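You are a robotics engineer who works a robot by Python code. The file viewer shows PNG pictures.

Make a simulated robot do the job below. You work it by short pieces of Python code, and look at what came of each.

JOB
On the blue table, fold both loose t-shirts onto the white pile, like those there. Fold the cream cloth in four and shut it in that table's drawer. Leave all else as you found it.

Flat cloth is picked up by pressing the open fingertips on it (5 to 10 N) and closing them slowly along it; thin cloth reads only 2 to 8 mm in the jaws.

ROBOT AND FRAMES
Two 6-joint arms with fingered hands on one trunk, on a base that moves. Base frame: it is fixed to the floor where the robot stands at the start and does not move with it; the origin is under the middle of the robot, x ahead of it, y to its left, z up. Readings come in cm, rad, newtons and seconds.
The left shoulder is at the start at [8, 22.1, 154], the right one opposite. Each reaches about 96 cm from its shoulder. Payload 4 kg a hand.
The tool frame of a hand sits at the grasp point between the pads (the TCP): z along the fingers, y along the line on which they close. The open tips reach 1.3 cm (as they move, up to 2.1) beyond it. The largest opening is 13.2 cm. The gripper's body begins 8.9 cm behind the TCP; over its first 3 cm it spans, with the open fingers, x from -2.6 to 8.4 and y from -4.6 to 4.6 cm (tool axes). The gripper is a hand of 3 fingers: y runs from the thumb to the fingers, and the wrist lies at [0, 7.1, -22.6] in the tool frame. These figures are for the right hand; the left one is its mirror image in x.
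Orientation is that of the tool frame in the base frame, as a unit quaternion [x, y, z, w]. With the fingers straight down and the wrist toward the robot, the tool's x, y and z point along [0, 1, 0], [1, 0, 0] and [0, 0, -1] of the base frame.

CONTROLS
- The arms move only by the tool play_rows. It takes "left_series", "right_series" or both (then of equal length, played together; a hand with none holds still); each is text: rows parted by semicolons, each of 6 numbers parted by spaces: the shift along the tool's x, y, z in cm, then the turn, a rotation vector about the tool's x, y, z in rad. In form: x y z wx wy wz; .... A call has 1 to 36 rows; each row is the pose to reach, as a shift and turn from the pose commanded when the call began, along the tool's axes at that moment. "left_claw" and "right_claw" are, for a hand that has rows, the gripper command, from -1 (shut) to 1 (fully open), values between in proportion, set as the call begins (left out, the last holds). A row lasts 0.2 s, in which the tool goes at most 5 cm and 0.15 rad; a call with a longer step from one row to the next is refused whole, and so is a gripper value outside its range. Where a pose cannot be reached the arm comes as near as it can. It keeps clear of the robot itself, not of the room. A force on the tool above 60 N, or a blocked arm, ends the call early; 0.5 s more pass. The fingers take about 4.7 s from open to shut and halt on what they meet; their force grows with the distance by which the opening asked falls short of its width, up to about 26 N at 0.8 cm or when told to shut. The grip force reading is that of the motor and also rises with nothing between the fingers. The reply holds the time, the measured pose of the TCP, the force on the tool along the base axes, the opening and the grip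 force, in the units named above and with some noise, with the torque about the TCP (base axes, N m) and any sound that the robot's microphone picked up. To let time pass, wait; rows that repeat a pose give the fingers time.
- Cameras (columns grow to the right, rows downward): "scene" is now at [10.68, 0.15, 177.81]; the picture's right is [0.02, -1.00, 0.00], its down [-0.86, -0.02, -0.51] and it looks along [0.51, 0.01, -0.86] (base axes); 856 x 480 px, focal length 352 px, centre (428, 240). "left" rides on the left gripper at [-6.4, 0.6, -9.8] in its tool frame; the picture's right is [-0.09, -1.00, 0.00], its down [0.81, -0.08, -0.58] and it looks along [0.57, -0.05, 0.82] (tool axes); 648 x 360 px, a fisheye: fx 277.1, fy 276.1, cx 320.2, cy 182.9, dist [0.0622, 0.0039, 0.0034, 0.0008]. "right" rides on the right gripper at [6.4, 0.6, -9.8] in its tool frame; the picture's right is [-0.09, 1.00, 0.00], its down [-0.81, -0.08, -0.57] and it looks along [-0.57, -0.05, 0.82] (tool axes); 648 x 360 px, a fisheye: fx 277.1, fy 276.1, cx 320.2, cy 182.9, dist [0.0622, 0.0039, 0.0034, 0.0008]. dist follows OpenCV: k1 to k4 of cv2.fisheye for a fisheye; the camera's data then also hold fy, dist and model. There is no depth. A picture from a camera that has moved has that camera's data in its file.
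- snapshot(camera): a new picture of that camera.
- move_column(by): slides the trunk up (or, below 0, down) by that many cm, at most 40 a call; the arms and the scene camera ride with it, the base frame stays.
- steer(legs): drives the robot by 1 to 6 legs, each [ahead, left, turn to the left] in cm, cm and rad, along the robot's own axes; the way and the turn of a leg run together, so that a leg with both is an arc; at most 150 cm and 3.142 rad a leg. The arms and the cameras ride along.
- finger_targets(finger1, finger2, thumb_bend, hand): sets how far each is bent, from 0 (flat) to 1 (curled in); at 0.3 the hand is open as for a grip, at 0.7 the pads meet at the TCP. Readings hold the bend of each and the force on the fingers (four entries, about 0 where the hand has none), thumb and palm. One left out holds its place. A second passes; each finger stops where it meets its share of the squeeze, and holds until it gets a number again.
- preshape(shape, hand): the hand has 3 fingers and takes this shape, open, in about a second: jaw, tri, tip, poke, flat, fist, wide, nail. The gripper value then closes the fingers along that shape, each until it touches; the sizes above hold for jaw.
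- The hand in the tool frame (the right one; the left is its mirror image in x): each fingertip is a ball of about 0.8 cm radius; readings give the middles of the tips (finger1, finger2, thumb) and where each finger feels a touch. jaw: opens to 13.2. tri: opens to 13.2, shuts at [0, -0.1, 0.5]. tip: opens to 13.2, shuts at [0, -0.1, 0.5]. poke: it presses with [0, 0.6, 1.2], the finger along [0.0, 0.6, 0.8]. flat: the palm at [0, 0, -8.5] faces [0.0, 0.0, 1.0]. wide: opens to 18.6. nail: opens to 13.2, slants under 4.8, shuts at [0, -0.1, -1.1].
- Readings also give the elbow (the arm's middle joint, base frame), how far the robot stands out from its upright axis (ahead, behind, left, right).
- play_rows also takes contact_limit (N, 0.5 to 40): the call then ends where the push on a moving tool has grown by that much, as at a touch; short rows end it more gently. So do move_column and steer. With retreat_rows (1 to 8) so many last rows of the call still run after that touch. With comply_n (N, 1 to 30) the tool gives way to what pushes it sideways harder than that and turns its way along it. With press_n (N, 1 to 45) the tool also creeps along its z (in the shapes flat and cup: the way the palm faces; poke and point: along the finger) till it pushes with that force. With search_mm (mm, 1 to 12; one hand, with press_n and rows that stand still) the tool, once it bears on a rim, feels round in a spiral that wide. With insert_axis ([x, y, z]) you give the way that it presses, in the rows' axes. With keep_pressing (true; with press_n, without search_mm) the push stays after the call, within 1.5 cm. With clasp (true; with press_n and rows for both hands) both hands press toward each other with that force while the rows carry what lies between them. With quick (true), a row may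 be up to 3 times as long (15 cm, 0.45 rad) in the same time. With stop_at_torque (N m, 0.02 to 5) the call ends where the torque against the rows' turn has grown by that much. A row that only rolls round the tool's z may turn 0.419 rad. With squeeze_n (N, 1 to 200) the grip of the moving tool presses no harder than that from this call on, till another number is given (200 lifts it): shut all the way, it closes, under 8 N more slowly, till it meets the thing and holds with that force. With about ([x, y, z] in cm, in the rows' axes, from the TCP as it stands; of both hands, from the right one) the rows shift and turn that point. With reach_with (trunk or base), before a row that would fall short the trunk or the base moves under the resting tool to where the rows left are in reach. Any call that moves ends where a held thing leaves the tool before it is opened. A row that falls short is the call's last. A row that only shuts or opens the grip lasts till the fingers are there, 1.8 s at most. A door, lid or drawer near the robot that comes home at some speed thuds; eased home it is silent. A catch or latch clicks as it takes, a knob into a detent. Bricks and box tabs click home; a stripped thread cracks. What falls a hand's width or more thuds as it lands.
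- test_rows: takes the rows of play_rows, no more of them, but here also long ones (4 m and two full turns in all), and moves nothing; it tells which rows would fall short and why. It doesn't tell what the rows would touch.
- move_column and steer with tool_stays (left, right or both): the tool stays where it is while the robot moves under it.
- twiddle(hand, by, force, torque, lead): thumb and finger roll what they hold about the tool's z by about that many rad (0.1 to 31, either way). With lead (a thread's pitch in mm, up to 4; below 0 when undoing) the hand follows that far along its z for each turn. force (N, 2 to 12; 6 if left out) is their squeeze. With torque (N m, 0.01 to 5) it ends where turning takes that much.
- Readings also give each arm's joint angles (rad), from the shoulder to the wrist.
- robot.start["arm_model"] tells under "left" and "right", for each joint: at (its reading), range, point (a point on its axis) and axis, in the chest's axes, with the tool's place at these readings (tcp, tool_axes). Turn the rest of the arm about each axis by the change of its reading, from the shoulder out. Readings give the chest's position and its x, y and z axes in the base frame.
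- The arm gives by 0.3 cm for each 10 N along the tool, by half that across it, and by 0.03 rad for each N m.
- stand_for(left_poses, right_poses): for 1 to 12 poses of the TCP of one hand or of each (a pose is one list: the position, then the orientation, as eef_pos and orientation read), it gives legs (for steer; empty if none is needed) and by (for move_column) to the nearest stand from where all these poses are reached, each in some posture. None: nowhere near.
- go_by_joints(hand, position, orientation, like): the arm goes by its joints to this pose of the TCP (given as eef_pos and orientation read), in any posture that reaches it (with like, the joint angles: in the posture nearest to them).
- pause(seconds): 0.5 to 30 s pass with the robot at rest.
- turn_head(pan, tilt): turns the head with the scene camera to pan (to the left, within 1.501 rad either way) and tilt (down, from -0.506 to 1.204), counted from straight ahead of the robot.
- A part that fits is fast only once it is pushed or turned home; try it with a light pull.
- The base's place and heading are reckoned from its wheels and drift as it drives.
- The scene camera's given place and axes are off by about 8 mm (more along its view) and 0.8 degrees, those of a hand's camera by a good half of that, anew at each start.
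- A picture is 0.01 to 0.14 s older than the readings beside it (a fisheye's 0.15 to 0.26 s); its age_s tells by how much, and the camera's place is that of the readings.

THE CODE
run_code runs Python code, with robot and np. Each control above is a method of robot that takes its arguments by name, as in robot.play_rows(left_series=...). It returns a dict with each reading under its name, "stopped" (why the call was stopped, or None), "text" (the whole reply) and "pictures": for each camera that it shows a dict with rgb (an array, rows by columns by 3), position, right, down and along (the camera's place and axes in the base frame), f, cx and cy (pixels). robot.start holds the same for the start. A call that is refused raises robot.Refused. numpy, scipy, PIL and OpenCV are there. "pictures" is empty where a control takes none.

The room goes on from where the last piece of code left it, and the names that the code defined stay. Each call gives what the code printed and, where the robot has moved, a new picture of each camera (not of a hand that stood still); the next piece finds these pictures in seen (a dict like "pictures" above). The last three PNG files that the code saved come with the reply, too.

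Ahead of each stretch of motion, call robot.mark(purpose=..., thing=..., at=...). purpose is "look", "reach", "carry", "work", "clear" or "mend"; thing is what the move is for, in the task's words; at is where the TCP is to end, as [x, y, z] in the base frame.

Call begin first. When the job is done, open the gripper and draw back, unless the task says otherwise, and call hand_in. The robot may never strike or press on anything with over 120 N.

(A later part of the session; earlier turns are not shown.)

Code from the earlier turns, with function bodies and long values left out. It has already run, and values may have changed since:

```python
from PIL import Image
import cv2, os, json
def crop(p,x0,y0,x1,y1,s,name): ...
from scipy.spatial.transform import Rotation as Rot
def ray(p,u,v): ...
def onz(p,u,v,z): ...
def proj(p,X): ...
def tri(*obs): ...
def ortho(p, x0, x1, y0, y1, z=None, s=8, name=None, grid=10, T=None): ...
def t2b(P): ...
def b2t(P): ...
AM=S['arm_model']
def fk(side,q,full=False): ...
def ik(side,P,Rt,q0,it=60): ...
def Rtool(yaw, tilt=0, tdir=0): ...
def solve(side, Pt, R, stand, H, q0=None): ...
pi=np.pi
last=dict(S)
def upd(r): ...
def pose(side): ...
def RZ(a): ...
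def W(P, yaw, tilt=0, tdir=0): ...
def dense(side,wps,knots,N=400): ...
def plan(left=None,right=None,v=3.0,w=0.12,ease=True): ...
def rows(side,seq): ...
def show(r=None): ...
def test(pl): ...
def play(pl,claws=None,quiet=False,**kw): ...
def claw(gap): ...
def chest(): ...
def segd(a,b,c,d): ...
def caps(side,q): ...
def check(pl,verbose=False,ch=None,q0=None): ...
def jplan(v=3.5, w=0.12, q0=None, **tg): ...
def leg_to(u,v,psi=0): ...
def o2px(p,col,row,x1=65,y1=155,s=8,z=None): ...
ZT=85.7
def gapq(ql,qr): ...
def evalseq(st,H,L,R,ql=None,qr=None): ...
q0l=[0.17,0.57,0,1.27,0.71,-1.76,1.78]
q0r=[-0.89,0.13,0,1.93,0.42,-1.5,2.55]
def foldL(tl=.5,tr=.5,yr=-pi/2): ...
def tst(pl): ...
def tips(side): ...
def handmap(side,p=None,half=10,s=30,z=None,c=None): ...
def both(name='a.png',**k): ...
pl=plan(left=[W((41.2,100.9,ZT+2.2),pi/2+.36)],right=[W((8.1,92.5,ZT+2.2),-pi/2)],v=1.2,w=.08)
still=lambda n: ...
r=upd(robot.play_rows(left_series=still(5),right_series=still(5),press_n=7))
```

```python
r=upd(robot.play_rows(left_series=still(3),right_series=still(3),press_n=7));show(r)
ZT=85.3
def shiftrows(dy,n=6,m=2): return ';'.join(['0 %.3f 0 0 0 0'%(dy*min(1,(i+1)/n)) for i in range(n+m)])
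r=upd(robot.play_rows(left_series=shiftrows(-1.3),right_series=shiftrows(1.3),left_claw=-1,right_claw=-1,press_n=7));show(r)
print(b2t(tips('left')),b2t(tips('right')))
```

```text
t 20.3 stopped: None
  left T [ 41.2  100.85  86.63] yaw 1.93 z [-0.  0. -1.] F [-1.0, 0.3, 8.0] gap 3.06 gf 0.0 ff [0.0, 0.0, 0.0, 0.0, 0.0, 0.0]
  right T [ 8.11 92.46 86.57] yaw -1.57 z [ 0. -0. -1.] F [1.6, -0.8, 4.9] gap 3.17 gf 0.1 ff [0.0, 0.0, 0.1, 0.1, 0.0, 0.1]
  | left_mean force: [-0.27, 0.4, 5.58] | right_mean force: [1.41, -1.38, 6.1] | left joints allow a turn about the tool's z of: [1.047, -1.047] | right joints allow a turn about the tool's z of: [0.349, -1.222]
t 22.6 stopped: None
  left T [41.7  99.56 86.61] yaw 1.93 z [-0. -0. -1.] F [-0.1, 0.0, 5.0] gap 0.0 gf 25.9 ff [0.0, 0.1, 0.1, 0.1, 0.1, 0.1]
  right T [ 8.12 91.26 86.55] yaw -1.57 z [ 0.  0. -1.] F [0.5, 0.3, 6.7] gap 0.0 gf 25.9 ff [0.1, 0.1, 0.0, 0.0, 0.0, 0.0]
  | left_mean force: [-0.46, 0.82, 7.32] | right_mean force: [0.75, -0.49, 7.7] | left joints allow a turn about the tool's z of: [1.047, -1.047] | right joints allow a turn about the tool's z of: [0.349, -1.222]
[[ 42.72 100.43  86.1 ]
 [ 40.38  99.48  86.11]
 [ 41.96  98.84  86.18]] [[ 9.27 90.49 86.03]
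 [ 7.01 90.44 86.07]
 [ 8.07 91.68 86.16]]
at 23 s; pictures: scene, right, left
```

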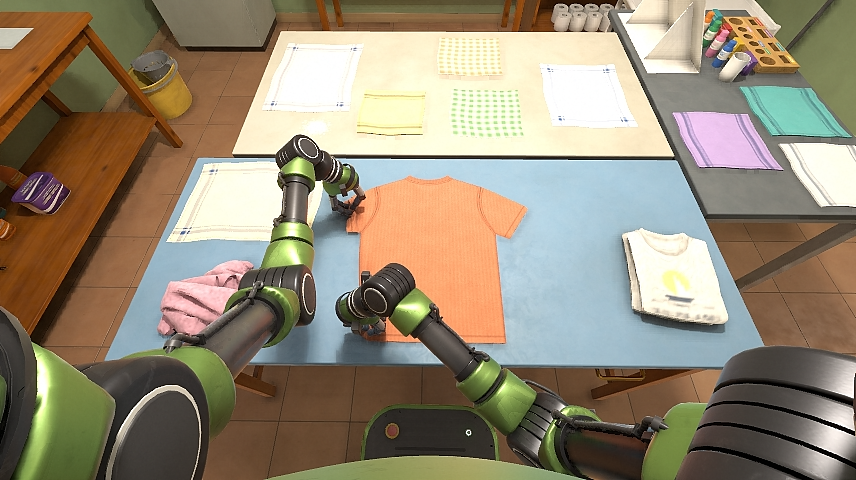

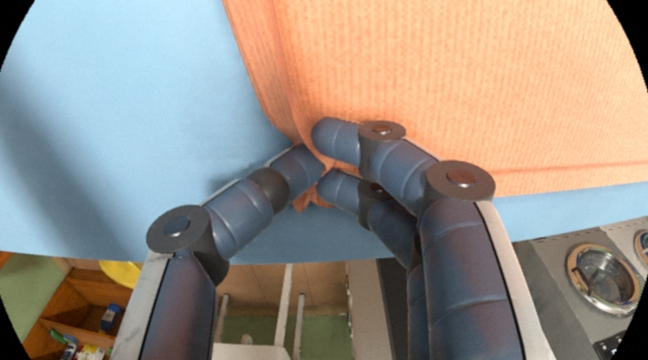

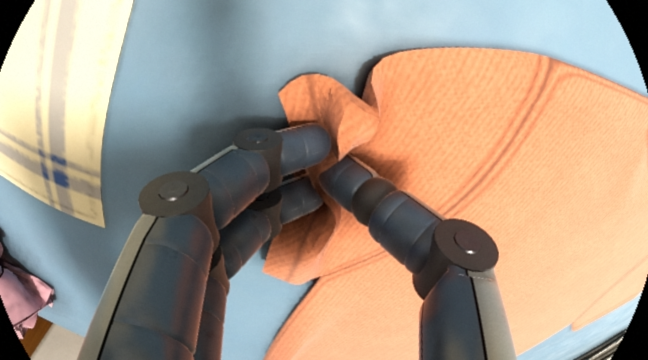

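```python
robot.mark(purpose='work',thing='orange t-shirt',at=list(t2b([41.2,76,88.3])))
pl=plan(left=[W((41.6,97,92.5),1.8,.05,pi/2),W((41.3,88.5,96.8),1.6,.22,pi/2)],right=[W((8.1,90.5,88.8),-pi/2,.08,pi/2),W((8.1,88,90.6),-pi/2,.25,pi/2)],v=2,w=.1)
check(pl);play(pl);
```

```text
left rows 11 maxerr 0.01@9 margins [1.73 1.53 1.02 2.19 0.26 1.16] qend [-0.13  0.64  0.    1.22  0.48 -1.75  1.85] maxdq 0.05
right rows 11 maxerr 0.01@3 margins [1.01 1.05 0.59 2.14 0.72 0.6 ] qend [-0.69 -0.11  0.    1.97  0.73 -1.24  2.25] maxdq 0.04
arm gap min 3.9@3
t 26.5 stopped: None
  left T [41.32 88.46 96.54] yaw 1.60 z [ 0.    0.22 -0.98] F [-0.1, -0.4, -0.5] gap 0.0 gf 25.9 ff [0.0, 0.0, 0.1, 0.0, 0.0, 0.0]
  right T [ 8.14 87.86 90.28] yaw -1.57 z [-0.01  0.24 -0.97] F [0.5, 0.3, -1.6] gap 0.0 gf 25.6 ff [0.0, 0.1, 0.0, 0.0, 0.1, 0.1]
  | left joints allow a turn about the tool's z of: [0.524, -1.222] | right joints allow a turn about the tool's z of: [0.524, -1.222]
at 27 s; pictures: scene, right, left
```

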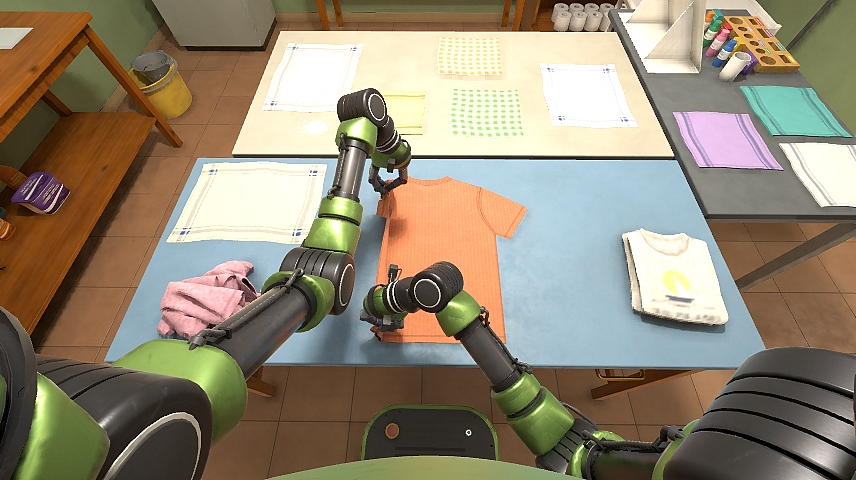

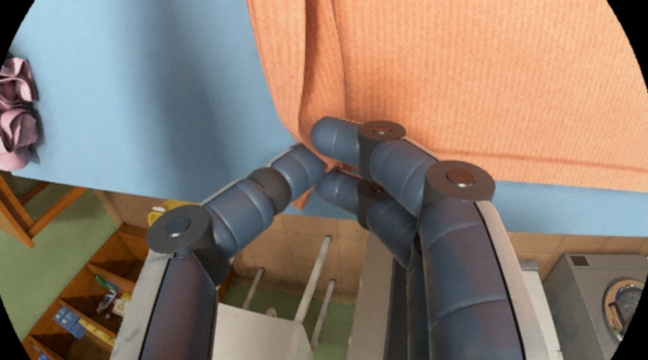

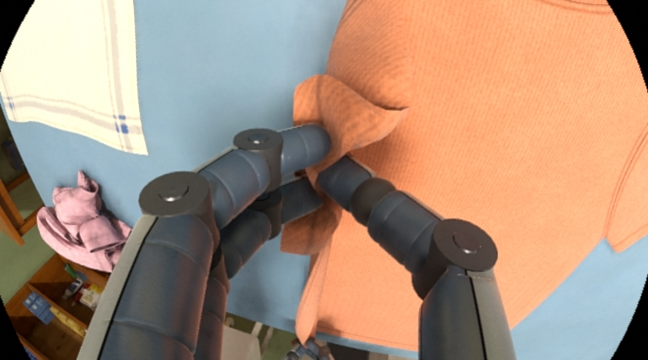

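```python
pl=plan(left=[W((41.2,80,94.3),1.45,.4,pi/2),W((41.2,75.5,88.3),1.35,.5,pi/2)],right=[W((8.1,85,90),-pi/2,.42,pi/2),W((8.1,83.3,88.0),-pi/2,.55,pi/2)],v=2,w=.1)
check(pl);play(pl);
```

```text
left rows 11 maxerr 0.95@10 margins [1.44 1.16 0.25 2.4  0.26 1.15] qend [-0.42  0.98  0.    0.33  0.23 -1.36  1.76] maxdq 0.24
right rows 11 maxerr 0.01@9 margins [1.19 0.89 0.58 1.67 0.76 0.77] qend [-0.42 -0.27  0.    1.91  1.19 -1.21  1.78] maxdq 0.06
arm gap min 4.4@0
t 29.3 stopped: None
  left T [41.16 75.91 89.  ] yaw 1.33 z [-0.    0.47 -0.88] F [-0.3, -1.2, -0.5] gap 0.0 gf 26.0 ff [0.0, 0.0, 0.0, 0.0, 0.0, 0.1]
  right T [ 8.05 83.33 88.13] yaw -1.57 z [ 0.    0.52 -0.85] F [-0.1, 0.8, -2.3] gap 0.0 gf 25.3 ff [0.0, 0.1, 0.0, 0.0, 0.0, 0.1]
  | left hand out of reach, approached as far as the arm can: row 10 (row 10: the arm is stretched; short by 0.5 cm and 0.0 rad) | left joints allow a turn about the tool's z of: [0.0, 0.0] | right joints allow a turn about the tool's z of: [0.873, -1.222]
at 29 s; pictures: scene, right, left
```

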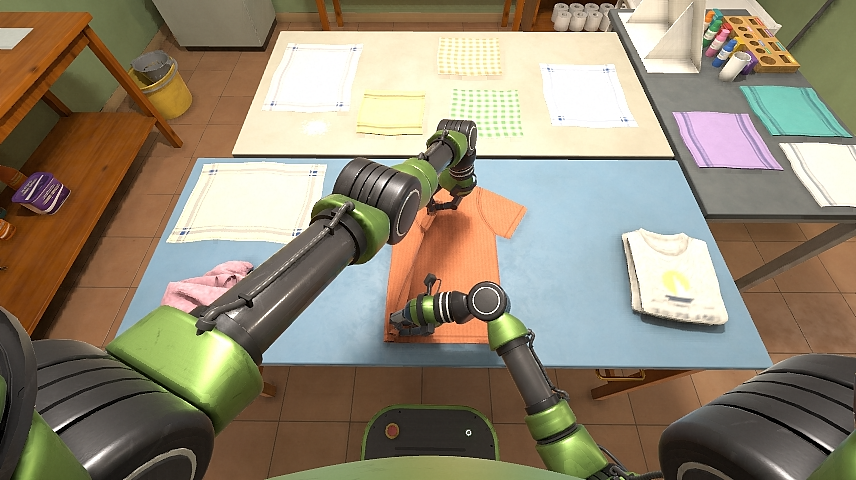

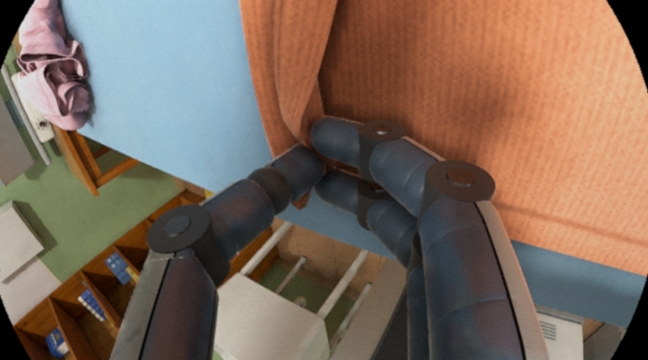

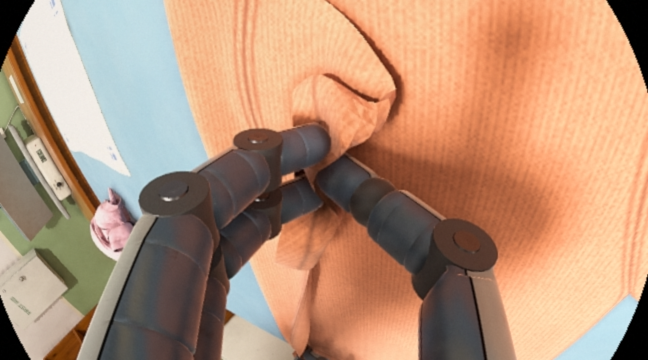

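```python
def smap(u0=-2,u1=60,v0=45,v1=110,s=12,name='a.png',p=None,z=None,grid=5):
    return ortho(p or seen['scene'],u0,u1,v0,v1,s=s,T=t2b,name=name,z=ZT+.4 if z is None else z,grid=grid)
smap()
both('b.png',z=ZT+.6,half=14,s=22)
```

```text
at 29 s; pictures: a.png, b.png
```

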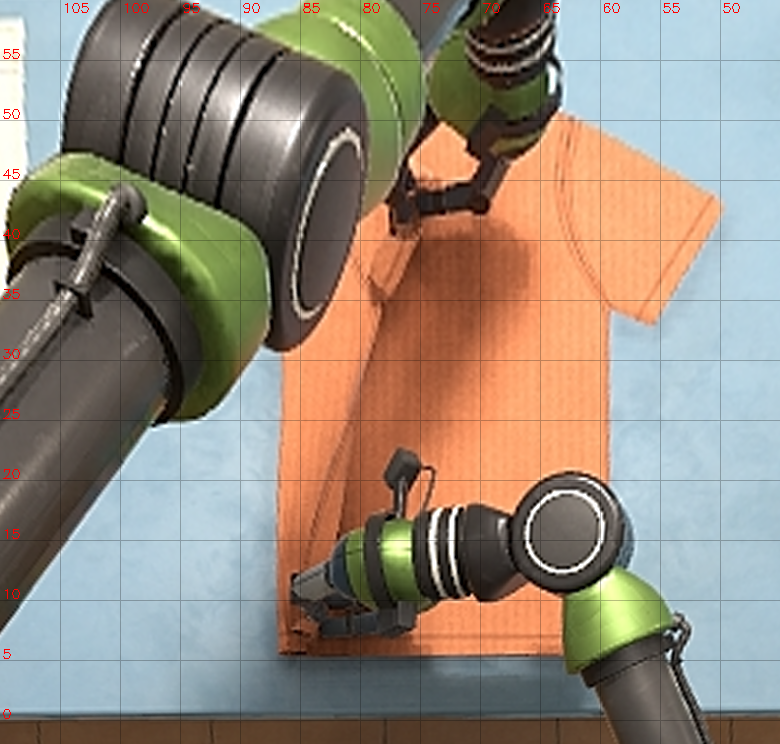

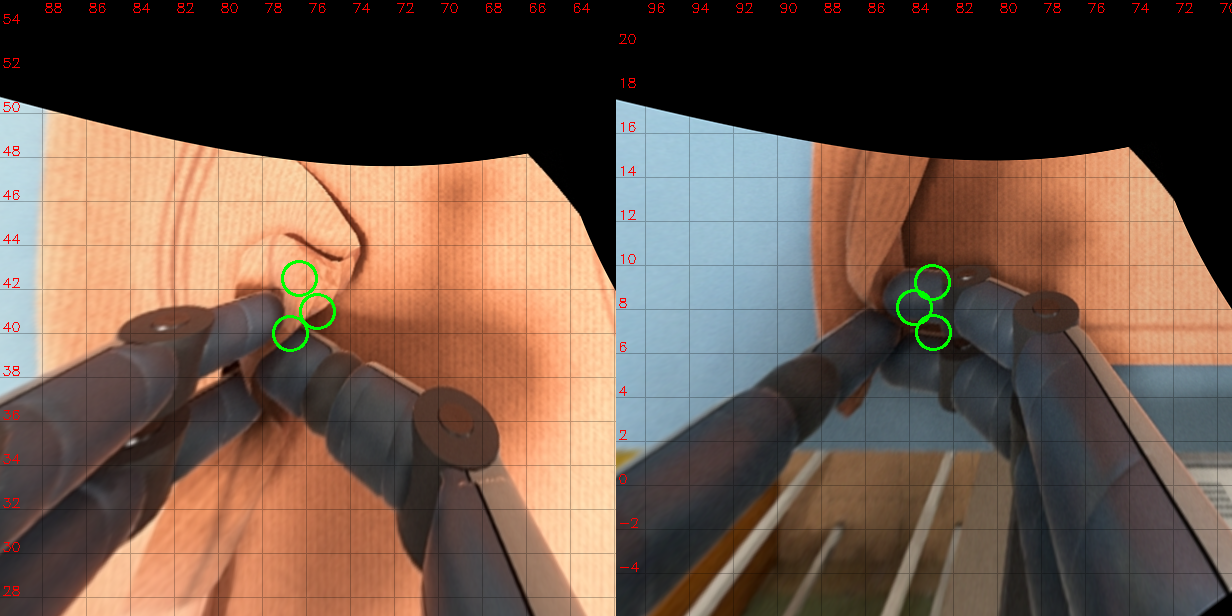

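```python
robot.mark(purpose='clear',thing='orange t-shirt',at=list(t2b([38,76,96])))
r=upd(robot.play_rows(left_series=still(1),right_series=still(1),left_claw=claw(3.2),right_claw=claw(3.2)));show(r)
pl=plan(left=[W((40.5,73,91),1.4,.3,pi/2),W((35,80,100),1.57,.1,0)],right=[W((8.1,79.5,89.5),-pi/2,.4,pi/2),W((12,64,98),-pi/2,.15,0)],v=3,w=.1)
check(pl);play(pl);smap();
```

```text
t 30.6 stopped: None
  left T [41.18 75.88 89.06] yaw 1.33 z [-0.    0.47 -0.88] F [-0.1, -1.3, -0.4] gap 3.26 gf 0.1 ff [0.0, 0.0, 0.0, 0.1, 0.0, 0.0]
  right T [ 8.04 83.36 88.19] yaw -1.57 z [ 0.    0.52 -0.85] F [-0.2, 1.0, -1.9] gap 3.41 gf 0.1 ff [0.0, 0.0, 0.0, 0.1, 0.0, 0.0]
  | left_mean force: [-0.27, -1.16, -0.38] | right_mean force: [-0.43, 0.9, -1.86] | left joints allow a turn about the tool's z of: [0.0, 0.0] | right joints allow a turn about the tool's z of: [0.873, -1.222]
left rows 11 maxerr 48.61@1 margins [1.45 1.01 0.08 1.88 0.   0.  ] qend [-0.26  0.63  0.    1.41  0.65 -1.7  -3.  ] maxdq 4.67
right rows 11 maxerr 0.01@10 margins [1.45 0.86 0.2  1.72 0.17 1.04] qend [-0.11 -0.21  0.    2.37  0.71 -1.84  1.93] maxdq 0.07
arm gap min 10.9@9
t 33.4 stopped: None
  left T [ 34.83  80.09 100.08] yaw 1.57 z [ 0.1  0.  -1. ] F [-0.2, -0.6, -0.3] gap 3.23 gf 0.1 ff [0.0, 0.0, 0.0, 0.1, 0.0, 0.0]
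  right T [12.01 64.04 98.  ] yaw -1.57 z [ 0.15 -0.   -0.99] F [0.0, -1.1, -1.0] gap 3.39 gf 0.0 ff [0.0, 0.1, 0.0, 0.0, 0.0, 0.0]
  | left joints allow a turn about the tool's z of: [0.349, -1.047] | right joints allow a turn about the tool's z of: [1.047, -0.175]
at 33 s; pictures: scene, right, left, a.png
```

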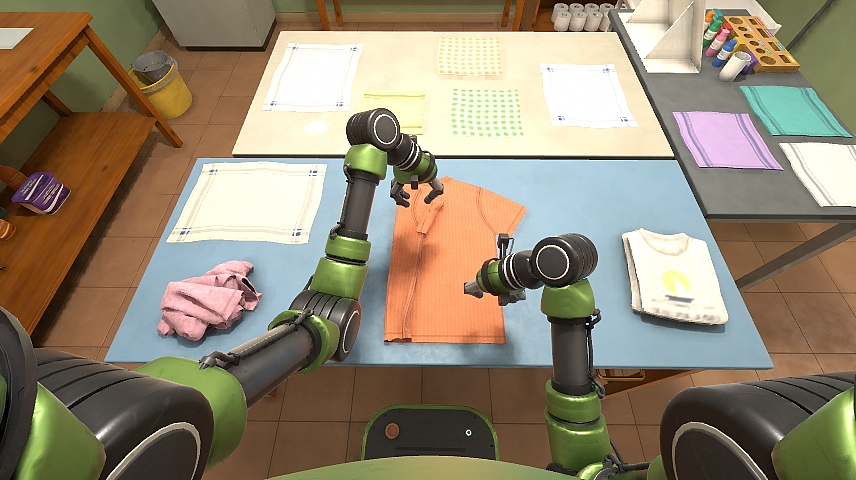

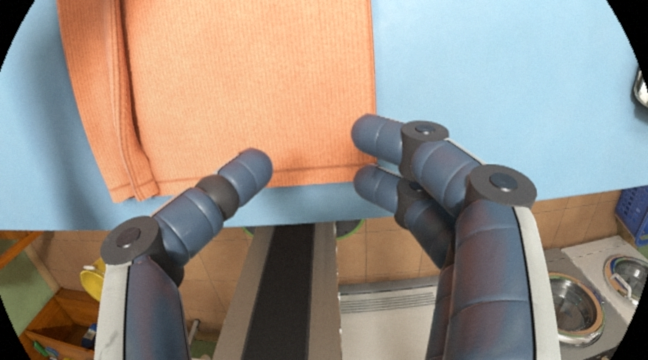

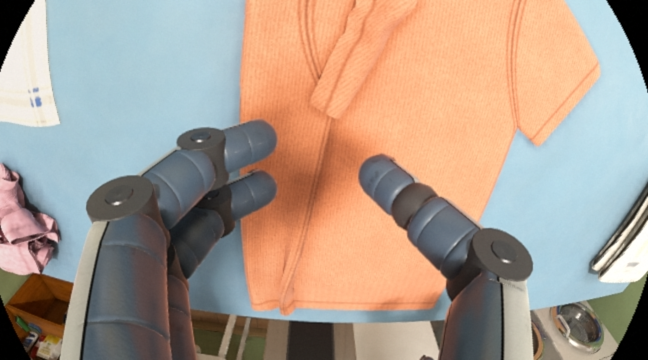

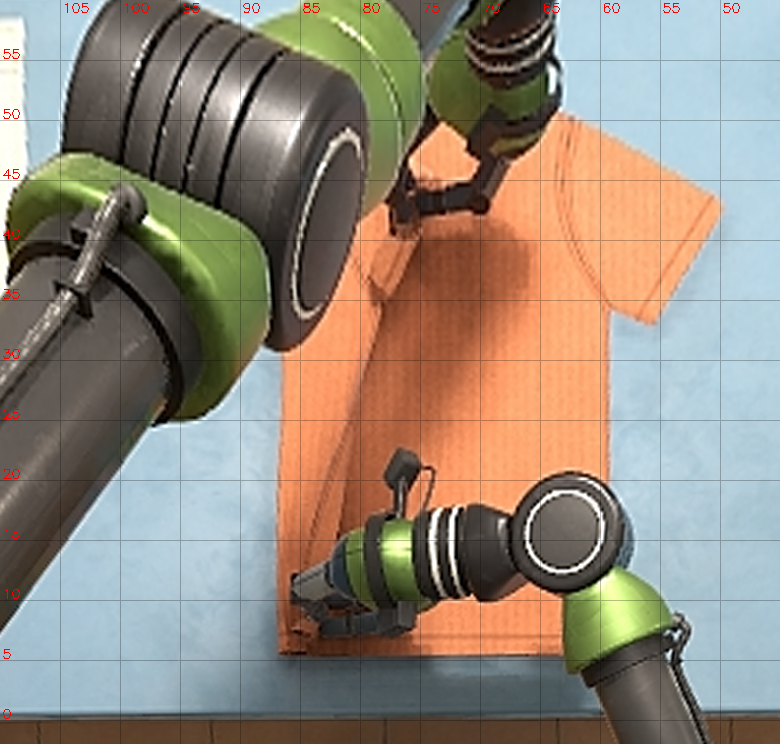

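```python
def snap(c='scene'): return robot.snapshot(camera=c)['pictures'][c]
a=smap(name=None);b=smap(p=seen['left'],name=None)
Image.fromarray(np.hstack([a,b])).save('a.png')
crop(seen['right'],30,0,230,230,4,'b.png')
```

```text
at 33 s; pictures: a.png, b.png
```

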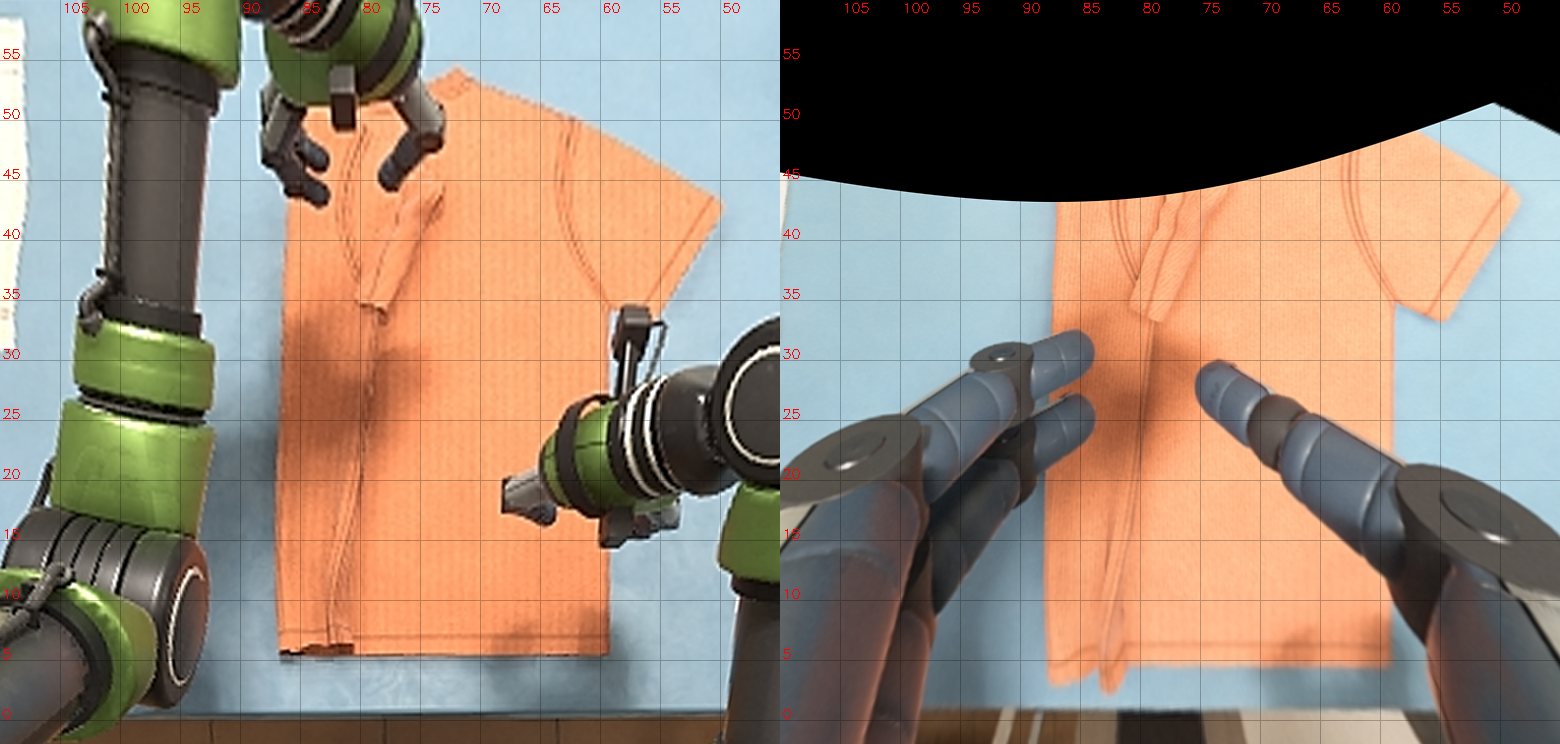

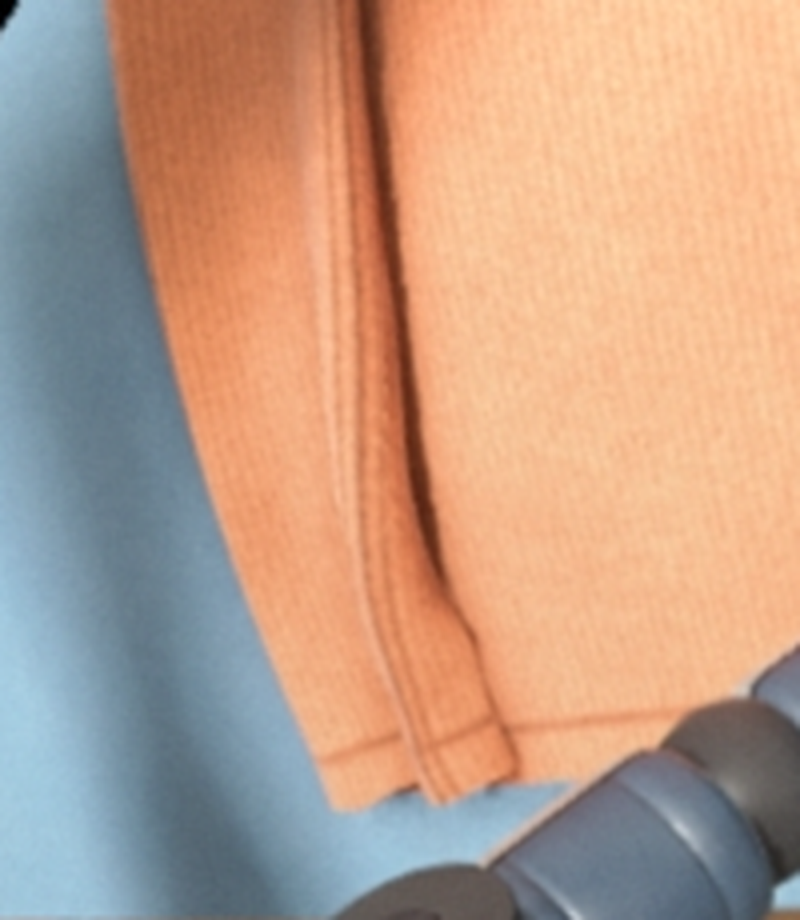

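```python
def ik(side,P,Rt,q0,it=80):
    m=AM[side];lo=np.array(m['range'])[:,0].copy();hi=np.array(m['range'])[:,1];lo[3]=.36;q=np.array(q0,float)
    for _ in range(it):
        p,R,pts,axs=fk(side,q,True)
        e=np.r_[P-p,20*Rot.from_matrix(Rt@R.T).as_rotvec()]
        if np.linalg.norm(e)<.02:break
        J=np.vstack([np.cross(axs,p-pts).T,20*axs.T]);J[:,2]=0
        dq=J.T@np.linalg.solve(J@J.T+4.0*np.eye(6),e)
        dq*=min(1,.2/max(np.abs(dq).max(),1e-9))
        q=np.clip(q+dq,lo,hi)
    return q,np.linalg.norm(e)
pl=plan(left=[W((18,80,98),pi/2,.15,0),W((8.1,62.2,ZT+5),pi/2)],right=[W((28,55,99),-pi/2-.15,.15,0),W((41.2,53.8,ZT+5),-pi/2-.36)],v=3.5)
q=check(pl);tst(pl)
print(b2t(chest()[0]))
for H in (142,140,138):
  for tl,yw in((.5,-1.35),(.3,-1.4),(.3,-1.55),(.15,-1.4)):
    R=[((41.2,53.8,ZT+1.3),Rtool(-pi/2-.36)),((41.2,66.6,96.6),Rtool(-1.6,tl/2,-pi/2)),((41.2,79.2,88.6),Rtool(yw,tl,-pi/2))]
    L=[((8.1,62.2,ZT+1.3),Rtool(pi/2)),((8.1,67,90.3),Rtool(pi/2,.25,-pi/2)),((8.1,71.6,88),Rtool(pi/2,.55,-pi/2))]
    print(H,tl,yw,[(float(a[0][0]),float(a[1]),float(a[2])) for a in evalseq((-25,76,0),H,L,R,q['left'],q['right'])])
```

```text
left rows 14 maxerr 0.02@0 margins [1.03 1.08 0.38 2.19 0.22 0.55] qend [-0.84  0.04  0.    1.88  0.45 -1.38  2.46] maxdq 0.12
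right rows 14 maxerr 0.00@11 margins [1.73 0.98 0.23 2.09 0.08 1.08] qend [ 0.12  0.54  0.    1.17  0.68 -1.53  1.84] maxdq 0.13
arm gap min 3.0@13
['every row is in reach']
[-25.33  76.28 141.99]
142 0.5 -1.35 [(4.4, 0.0, 0.0), (5.4, 0.0, 0.0), (18.5, 0.0, 10.8)]
142 0.3 -1.4 [(4.4, 0.0, 0.0), (6.2, 0.0, 0.0), (15.1, 0.0, 0.0)]
142 0.3 -1.55 [(4.4, 0.0, 0.0), (6.2, 0.0, 0.0), (13.5, 0.0, 0.0)]
142 0.15 -1.4 [(4.4, 0.0, 0.0), (6.8, 0.0, 0.0), (14.4, 0.0, 0.0)]
140 0.5 -1.35 [(3.6, 0.0, 0.0), (4.6, 0.0, 0.0), (16.4, 0.0, 6.7)]
140 0.3 -1.4 [(3.6, 0.0, 0.0), (5.5, 0.0, 0.0), (12.9, 0.0, 0.0)]
140 0.3 -1.55 [(3.6, 0.0, 0.0), (5.5, 0.0, 0.0), (11.8, 0.0, 0.0)]
140 0.15 -1.4 [(3.6, 0.0, 0.0), (6.0, 0.0, 0.0), (12.8, 0.0, 0.0)]
138 0.5 -1.35 [(2.9, 0.0, 0.0), (3.9, 0.0, 0.0), (14.2, 0.0, 2.1)]
138 0.3 -1.4 [(2.9, 0.0, 0.0), (4.6, 0.0, 0.0), (11.2, 0.0, 0.0)]
138 0.3 -1.55 [(2.9, 0.0, 0.0), (4.6, 0.0, 0.0), (10.2, 0.0, 0.0)]
138 0.15 -1.4 [(2.9, 0.0, 0.0), (5.1, 0.0, 0.0), (11.0, 0.0, 0.0)]
at 33 s; pictures: scene
```

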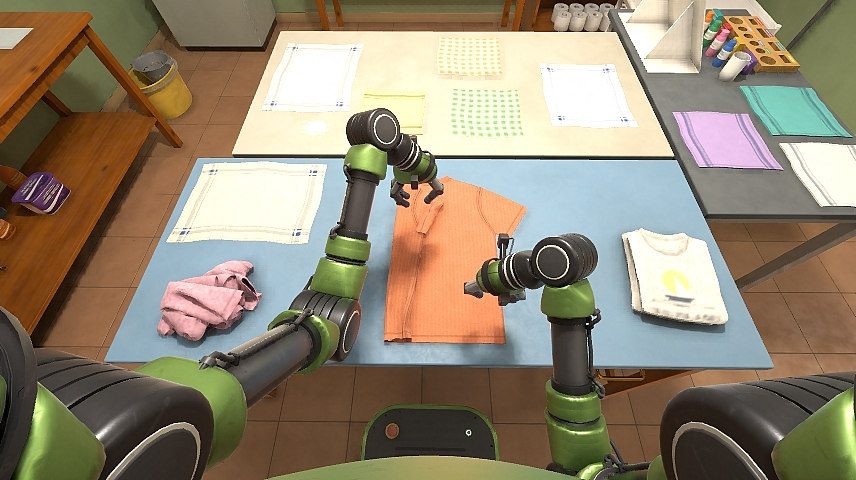

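```python
robot.mark(purpose='reach',thing='orange t-shirt',at=list(t2b([41.2,53.8,ZT+5])))
play(pl,claws=dict(left=claw(3.0),right=claw(3.0)))
def both(name='a.png',**k):
    Image.fromarray(np.hstack([handmap(s,p=snap(s),**k) for s in('left','right')])).save(name)
both(z=ZT+.3)
```

```text
t 37.5 stopped: None
  left T [ 8.26 62.13 90.22] yaw 1.57 z [ 0.  0. -1.] F [-0.5, -0.1, 0.3] gap 3.01 gf 0.0 ff [0.0, 0.0, 0.0, 0.0, 0.1, 0.0]
  right T [41.28 53.89 90.37] yaw -1.93 z [ 0.01  0.   -1.  ] F [0.2, 0.2, -1.0] gap 3.04 gf 0.1 ff [0.0, 0.0, 0.0, 0.1, 0.0, 0.0]
  | left joints allow a turn about the tool's z of: [1.047, -0.349] | right joints allow a turn about the tool's z of: [1.047, -1.047]
at 38 s; pictures: scene, right, left, a.png
```

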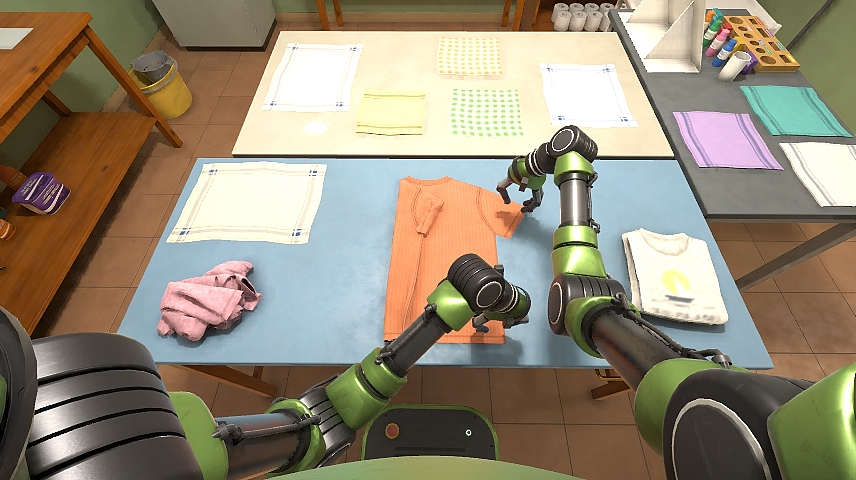

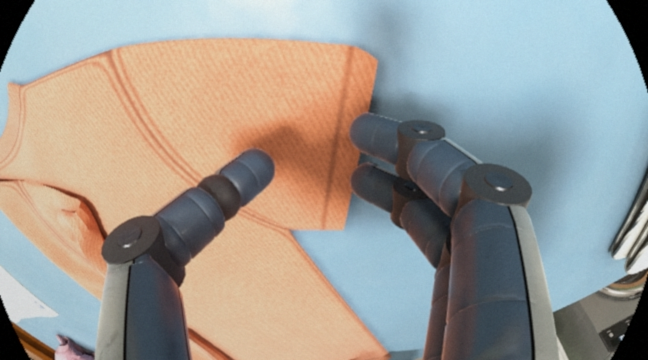

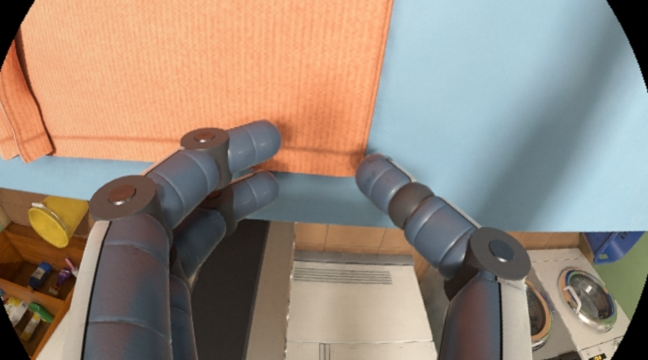

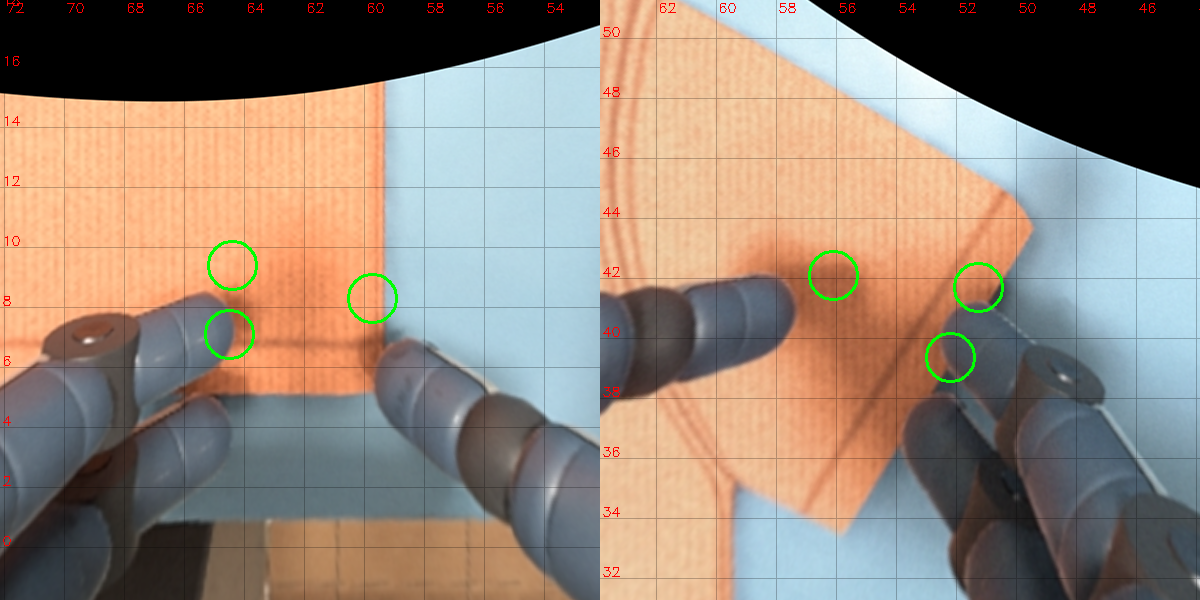

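```python
def pinch(shifts,F=7,npress=4,n=4,m=2):
    r=upd(robot.play_rows(**{s+'_series':still(npress) for s in shifts},press_n=F))
    print('pressed',[(s,round(pose(s)[0][2],2),last[s+'_contact_force']) for s in shifts])
    a={}
    for s,d in shifts.items(): a[s+'_series']=shiftrows(d,n,m);a[s+'_claw']=-1
    r=upd(robot.play_rows(**a,press_n=F));show(r);return r
play(plan(left=[W((7.9,62.1,ZT+1.6),pi/2)],right=[W((41.5,54.1,ZT+1.6),-pi/2-.36)],v=1.3,w=.08),quiet=True)
pinch(dict(left=1.5,right=-1.5))
robot.mark(purpose='work',thing='orange t-shirt',at=list(t2b([41.2,79.2,88.6])))
pl=plan(left=[W((7.9,64.4,88.8),pi/2,.08,-pi/2),W((7.9,67,90.5),pi/2,.25,-pi/2)],right=[W((41.8,58,92.5),-1.8,.04,-pi/2),W((41.5,66.5,96.6),-1.6,.15,-pi/2)],v=2,w=.1)
check(pl);play(pl);
```

```text
pressed [('left', np.float64(86.57), [-1.9, 1.1, 9.5]), ('right', np.float64(86.49), [0.2, -0.1, 4.3])]
t 42.6 stopped: None
  left T [ 7.87 63.62 86.65] yaw 1.57 z [ 0. -0. -1.] F [0.1, 1.3, 9.0] gap 0.0 gf 18.0 ff [0.1, 0.0, 0.1, 0.1, 0.0, 0.0]
  right T [42.07 55.57 86.27] yaw -1.93 z [ 0.  0. -1.] F [-0.4, -2.0, 6.8] gap 1.1 gf 25.7 ff [0.0, 0.1, 0.0, 0.0, 0.0, 0.0]
  | left_mean force: [0.29, -0.63, 8.74] | right_mean force: [-0.53, -1.95, 6.5] | left joints allow a turn about the tool's z of: [1.222, -0.524] | right joints allow a turn about the tool's z of: [1.047, -0.873]
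left rows 11 maxerr 0.02@9 margins [1.05 1.   0.55 2.11 0.7  0.61] qend [-0.63 -0.15  0.    2.02  0.75 -1.27  2.21] maxdq 0.04
right rows 11 maxerr 0.01@9 margins [1.72 1.51 0.99 2.19 0.3  1.15] qend [-0.15  0.66  0.    1.18  0.54 -1.7   1.86] maxdq 0.05
arm gap min 5.2@2
t 45.3 stopped: None
  left T [ 7.91 67.08 90.13] yaw 1.57 z [-0.   -0.25 -0.97] F [0.2, -0.1, 0.4] gap 0.0 gf 26.1 ff [0.0, 0.1, 0.0, 0.1, 0.0, 0.0]
  right T [41.45 66.51 96.2 ] yaw -1.60 z [-0.   -0.15 -0.99] F [0.5, -0.8, 0.4] gap 0.75 gf 25.8 ff [0.0, 0.0, 0.1, 0.1, 0.0, 0.0]
  | left joints allow a turn about the tool's z of: [1.047, -0.524] | right joints allow a turn about the tool's z of: [1.222, -0.698]
at 45 s; pictures: scene, right, left
```

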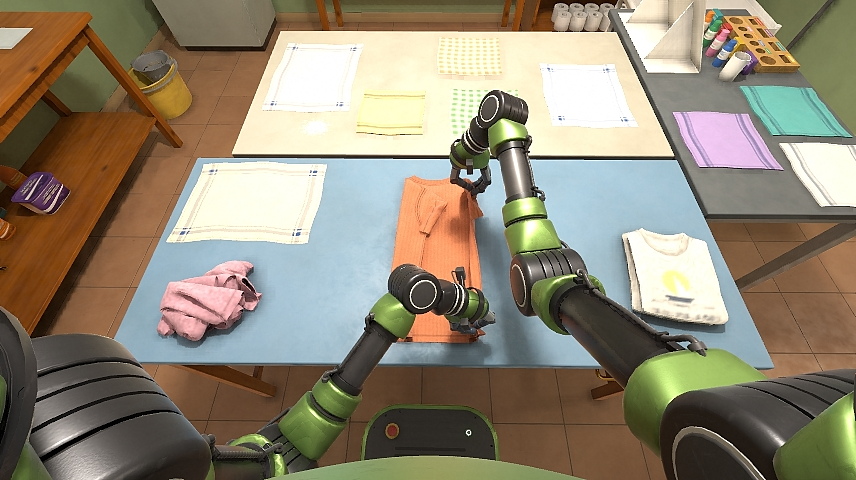

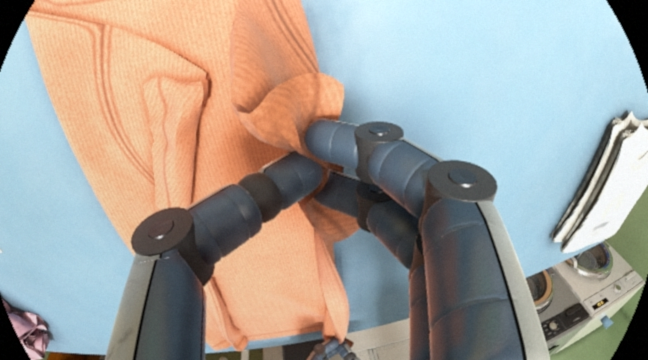

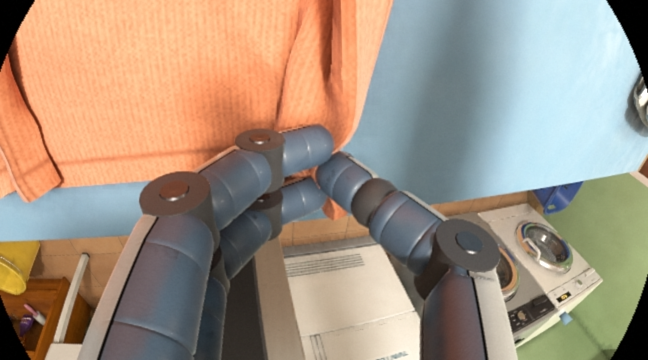

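```python
a=smap(name=None);b=smap(p=seen['right'],name=None,z=ZT+.8)
Image.fromarray(np.hstack([a,b])).save('a.png')
```

```text
at 45 s; pictures: a.png
```

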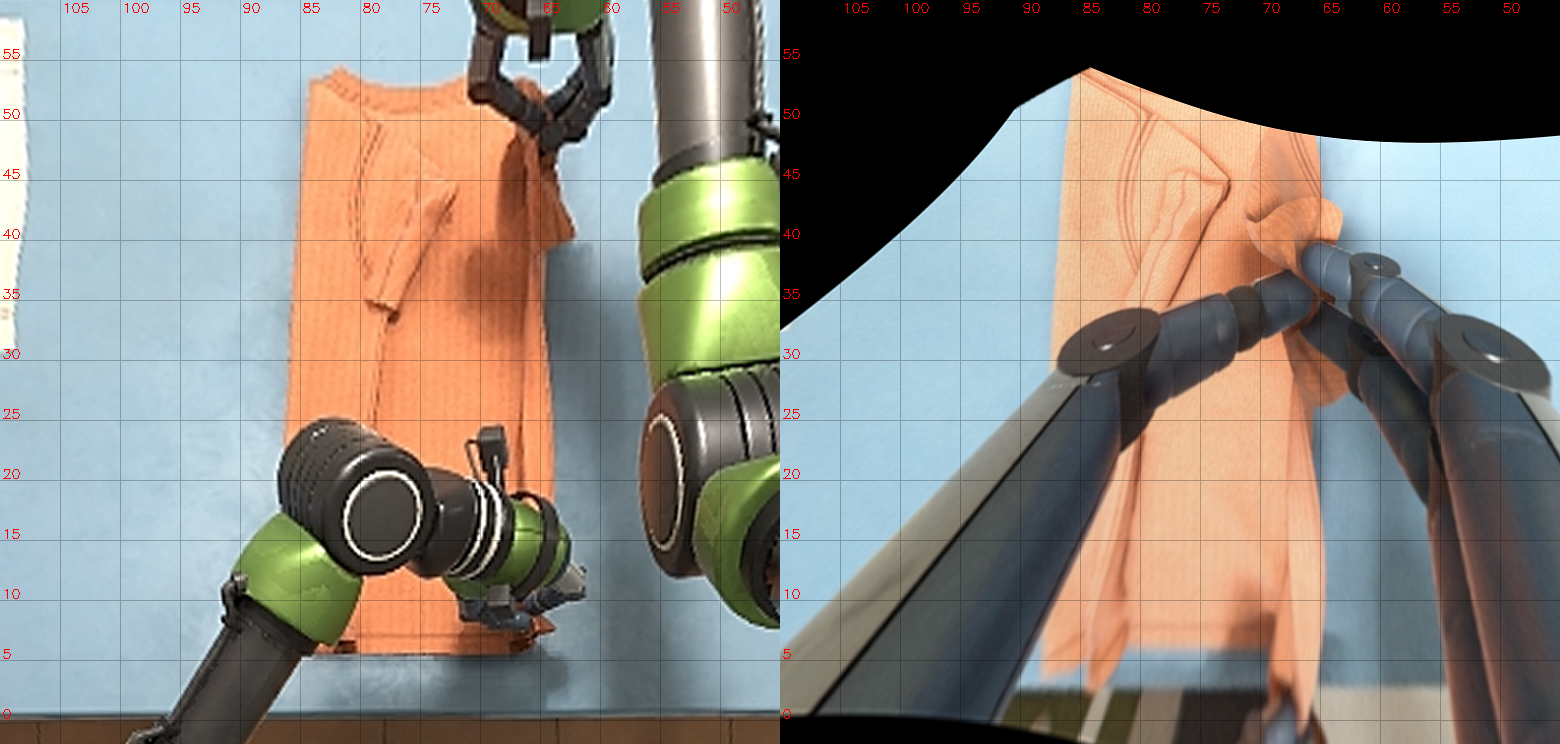

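```python
pl=plan(left=[W((7.9,69.5,89.8),pi/2,.42,-pi/2),W((7.9,70.8,87.7),pi/2,.55,-pi/2)],right=[W((41.5,72,93.8),-1.5,.25,-pi/2),W((41.5,74.5,88.3),-1.4,.35,-pi/2)],v=2,w=.1)
check(pl);play(pl)
a=smap(name=None,p=snap());b=smap(p=snap('right'),name=None,z=ZT+.8)
Image.fromarray(np.hstack([a,b])).save('a.png')
```

```text
left rows 9 maxerr 0.01@8 margins [1.26 0.86 0.54 1.66 0.74 0.83] qend [-0.36 -0.29  0.    1.92  1.21 -1.25  1.75] maxdq 0.08
right rows 9 maxerr 0.02@6 margins [1.52 1.31 0.54 2.33 0.31 1.15] qend [-0.35  0.86  0.    0.58  0.36 -1.43  1.71] maxdq 0.11
arm gap min 6.8@0
t 48.8 stopped: None
  left T [ 7.86 70.75 87.65] yaw 1.58 z [-0.   -0.52 -0.85] F [0.3, -0.1, 1.2] gap 0.0 gf 26.0 ff [0.1, 0.0, 0.1, 0.0, 0.0, 0.1]
  right T [41.5  74.38 88.22] yaw -1.39 z [-0.   -0.35 -0.94] F [0.3, 0.3, 0.7] gap 0.73 gf 25.9 ff [0.0, 0.0, 0.1, 0.0, 0.0, 0.0]
  | left joints allow a turn about the tool's z of: [1.222, -0.873] | right joints allow a turn about the tool's z of: [1.222, -0.175]
at 49 s; pictures: scene, right, left, a.png
```

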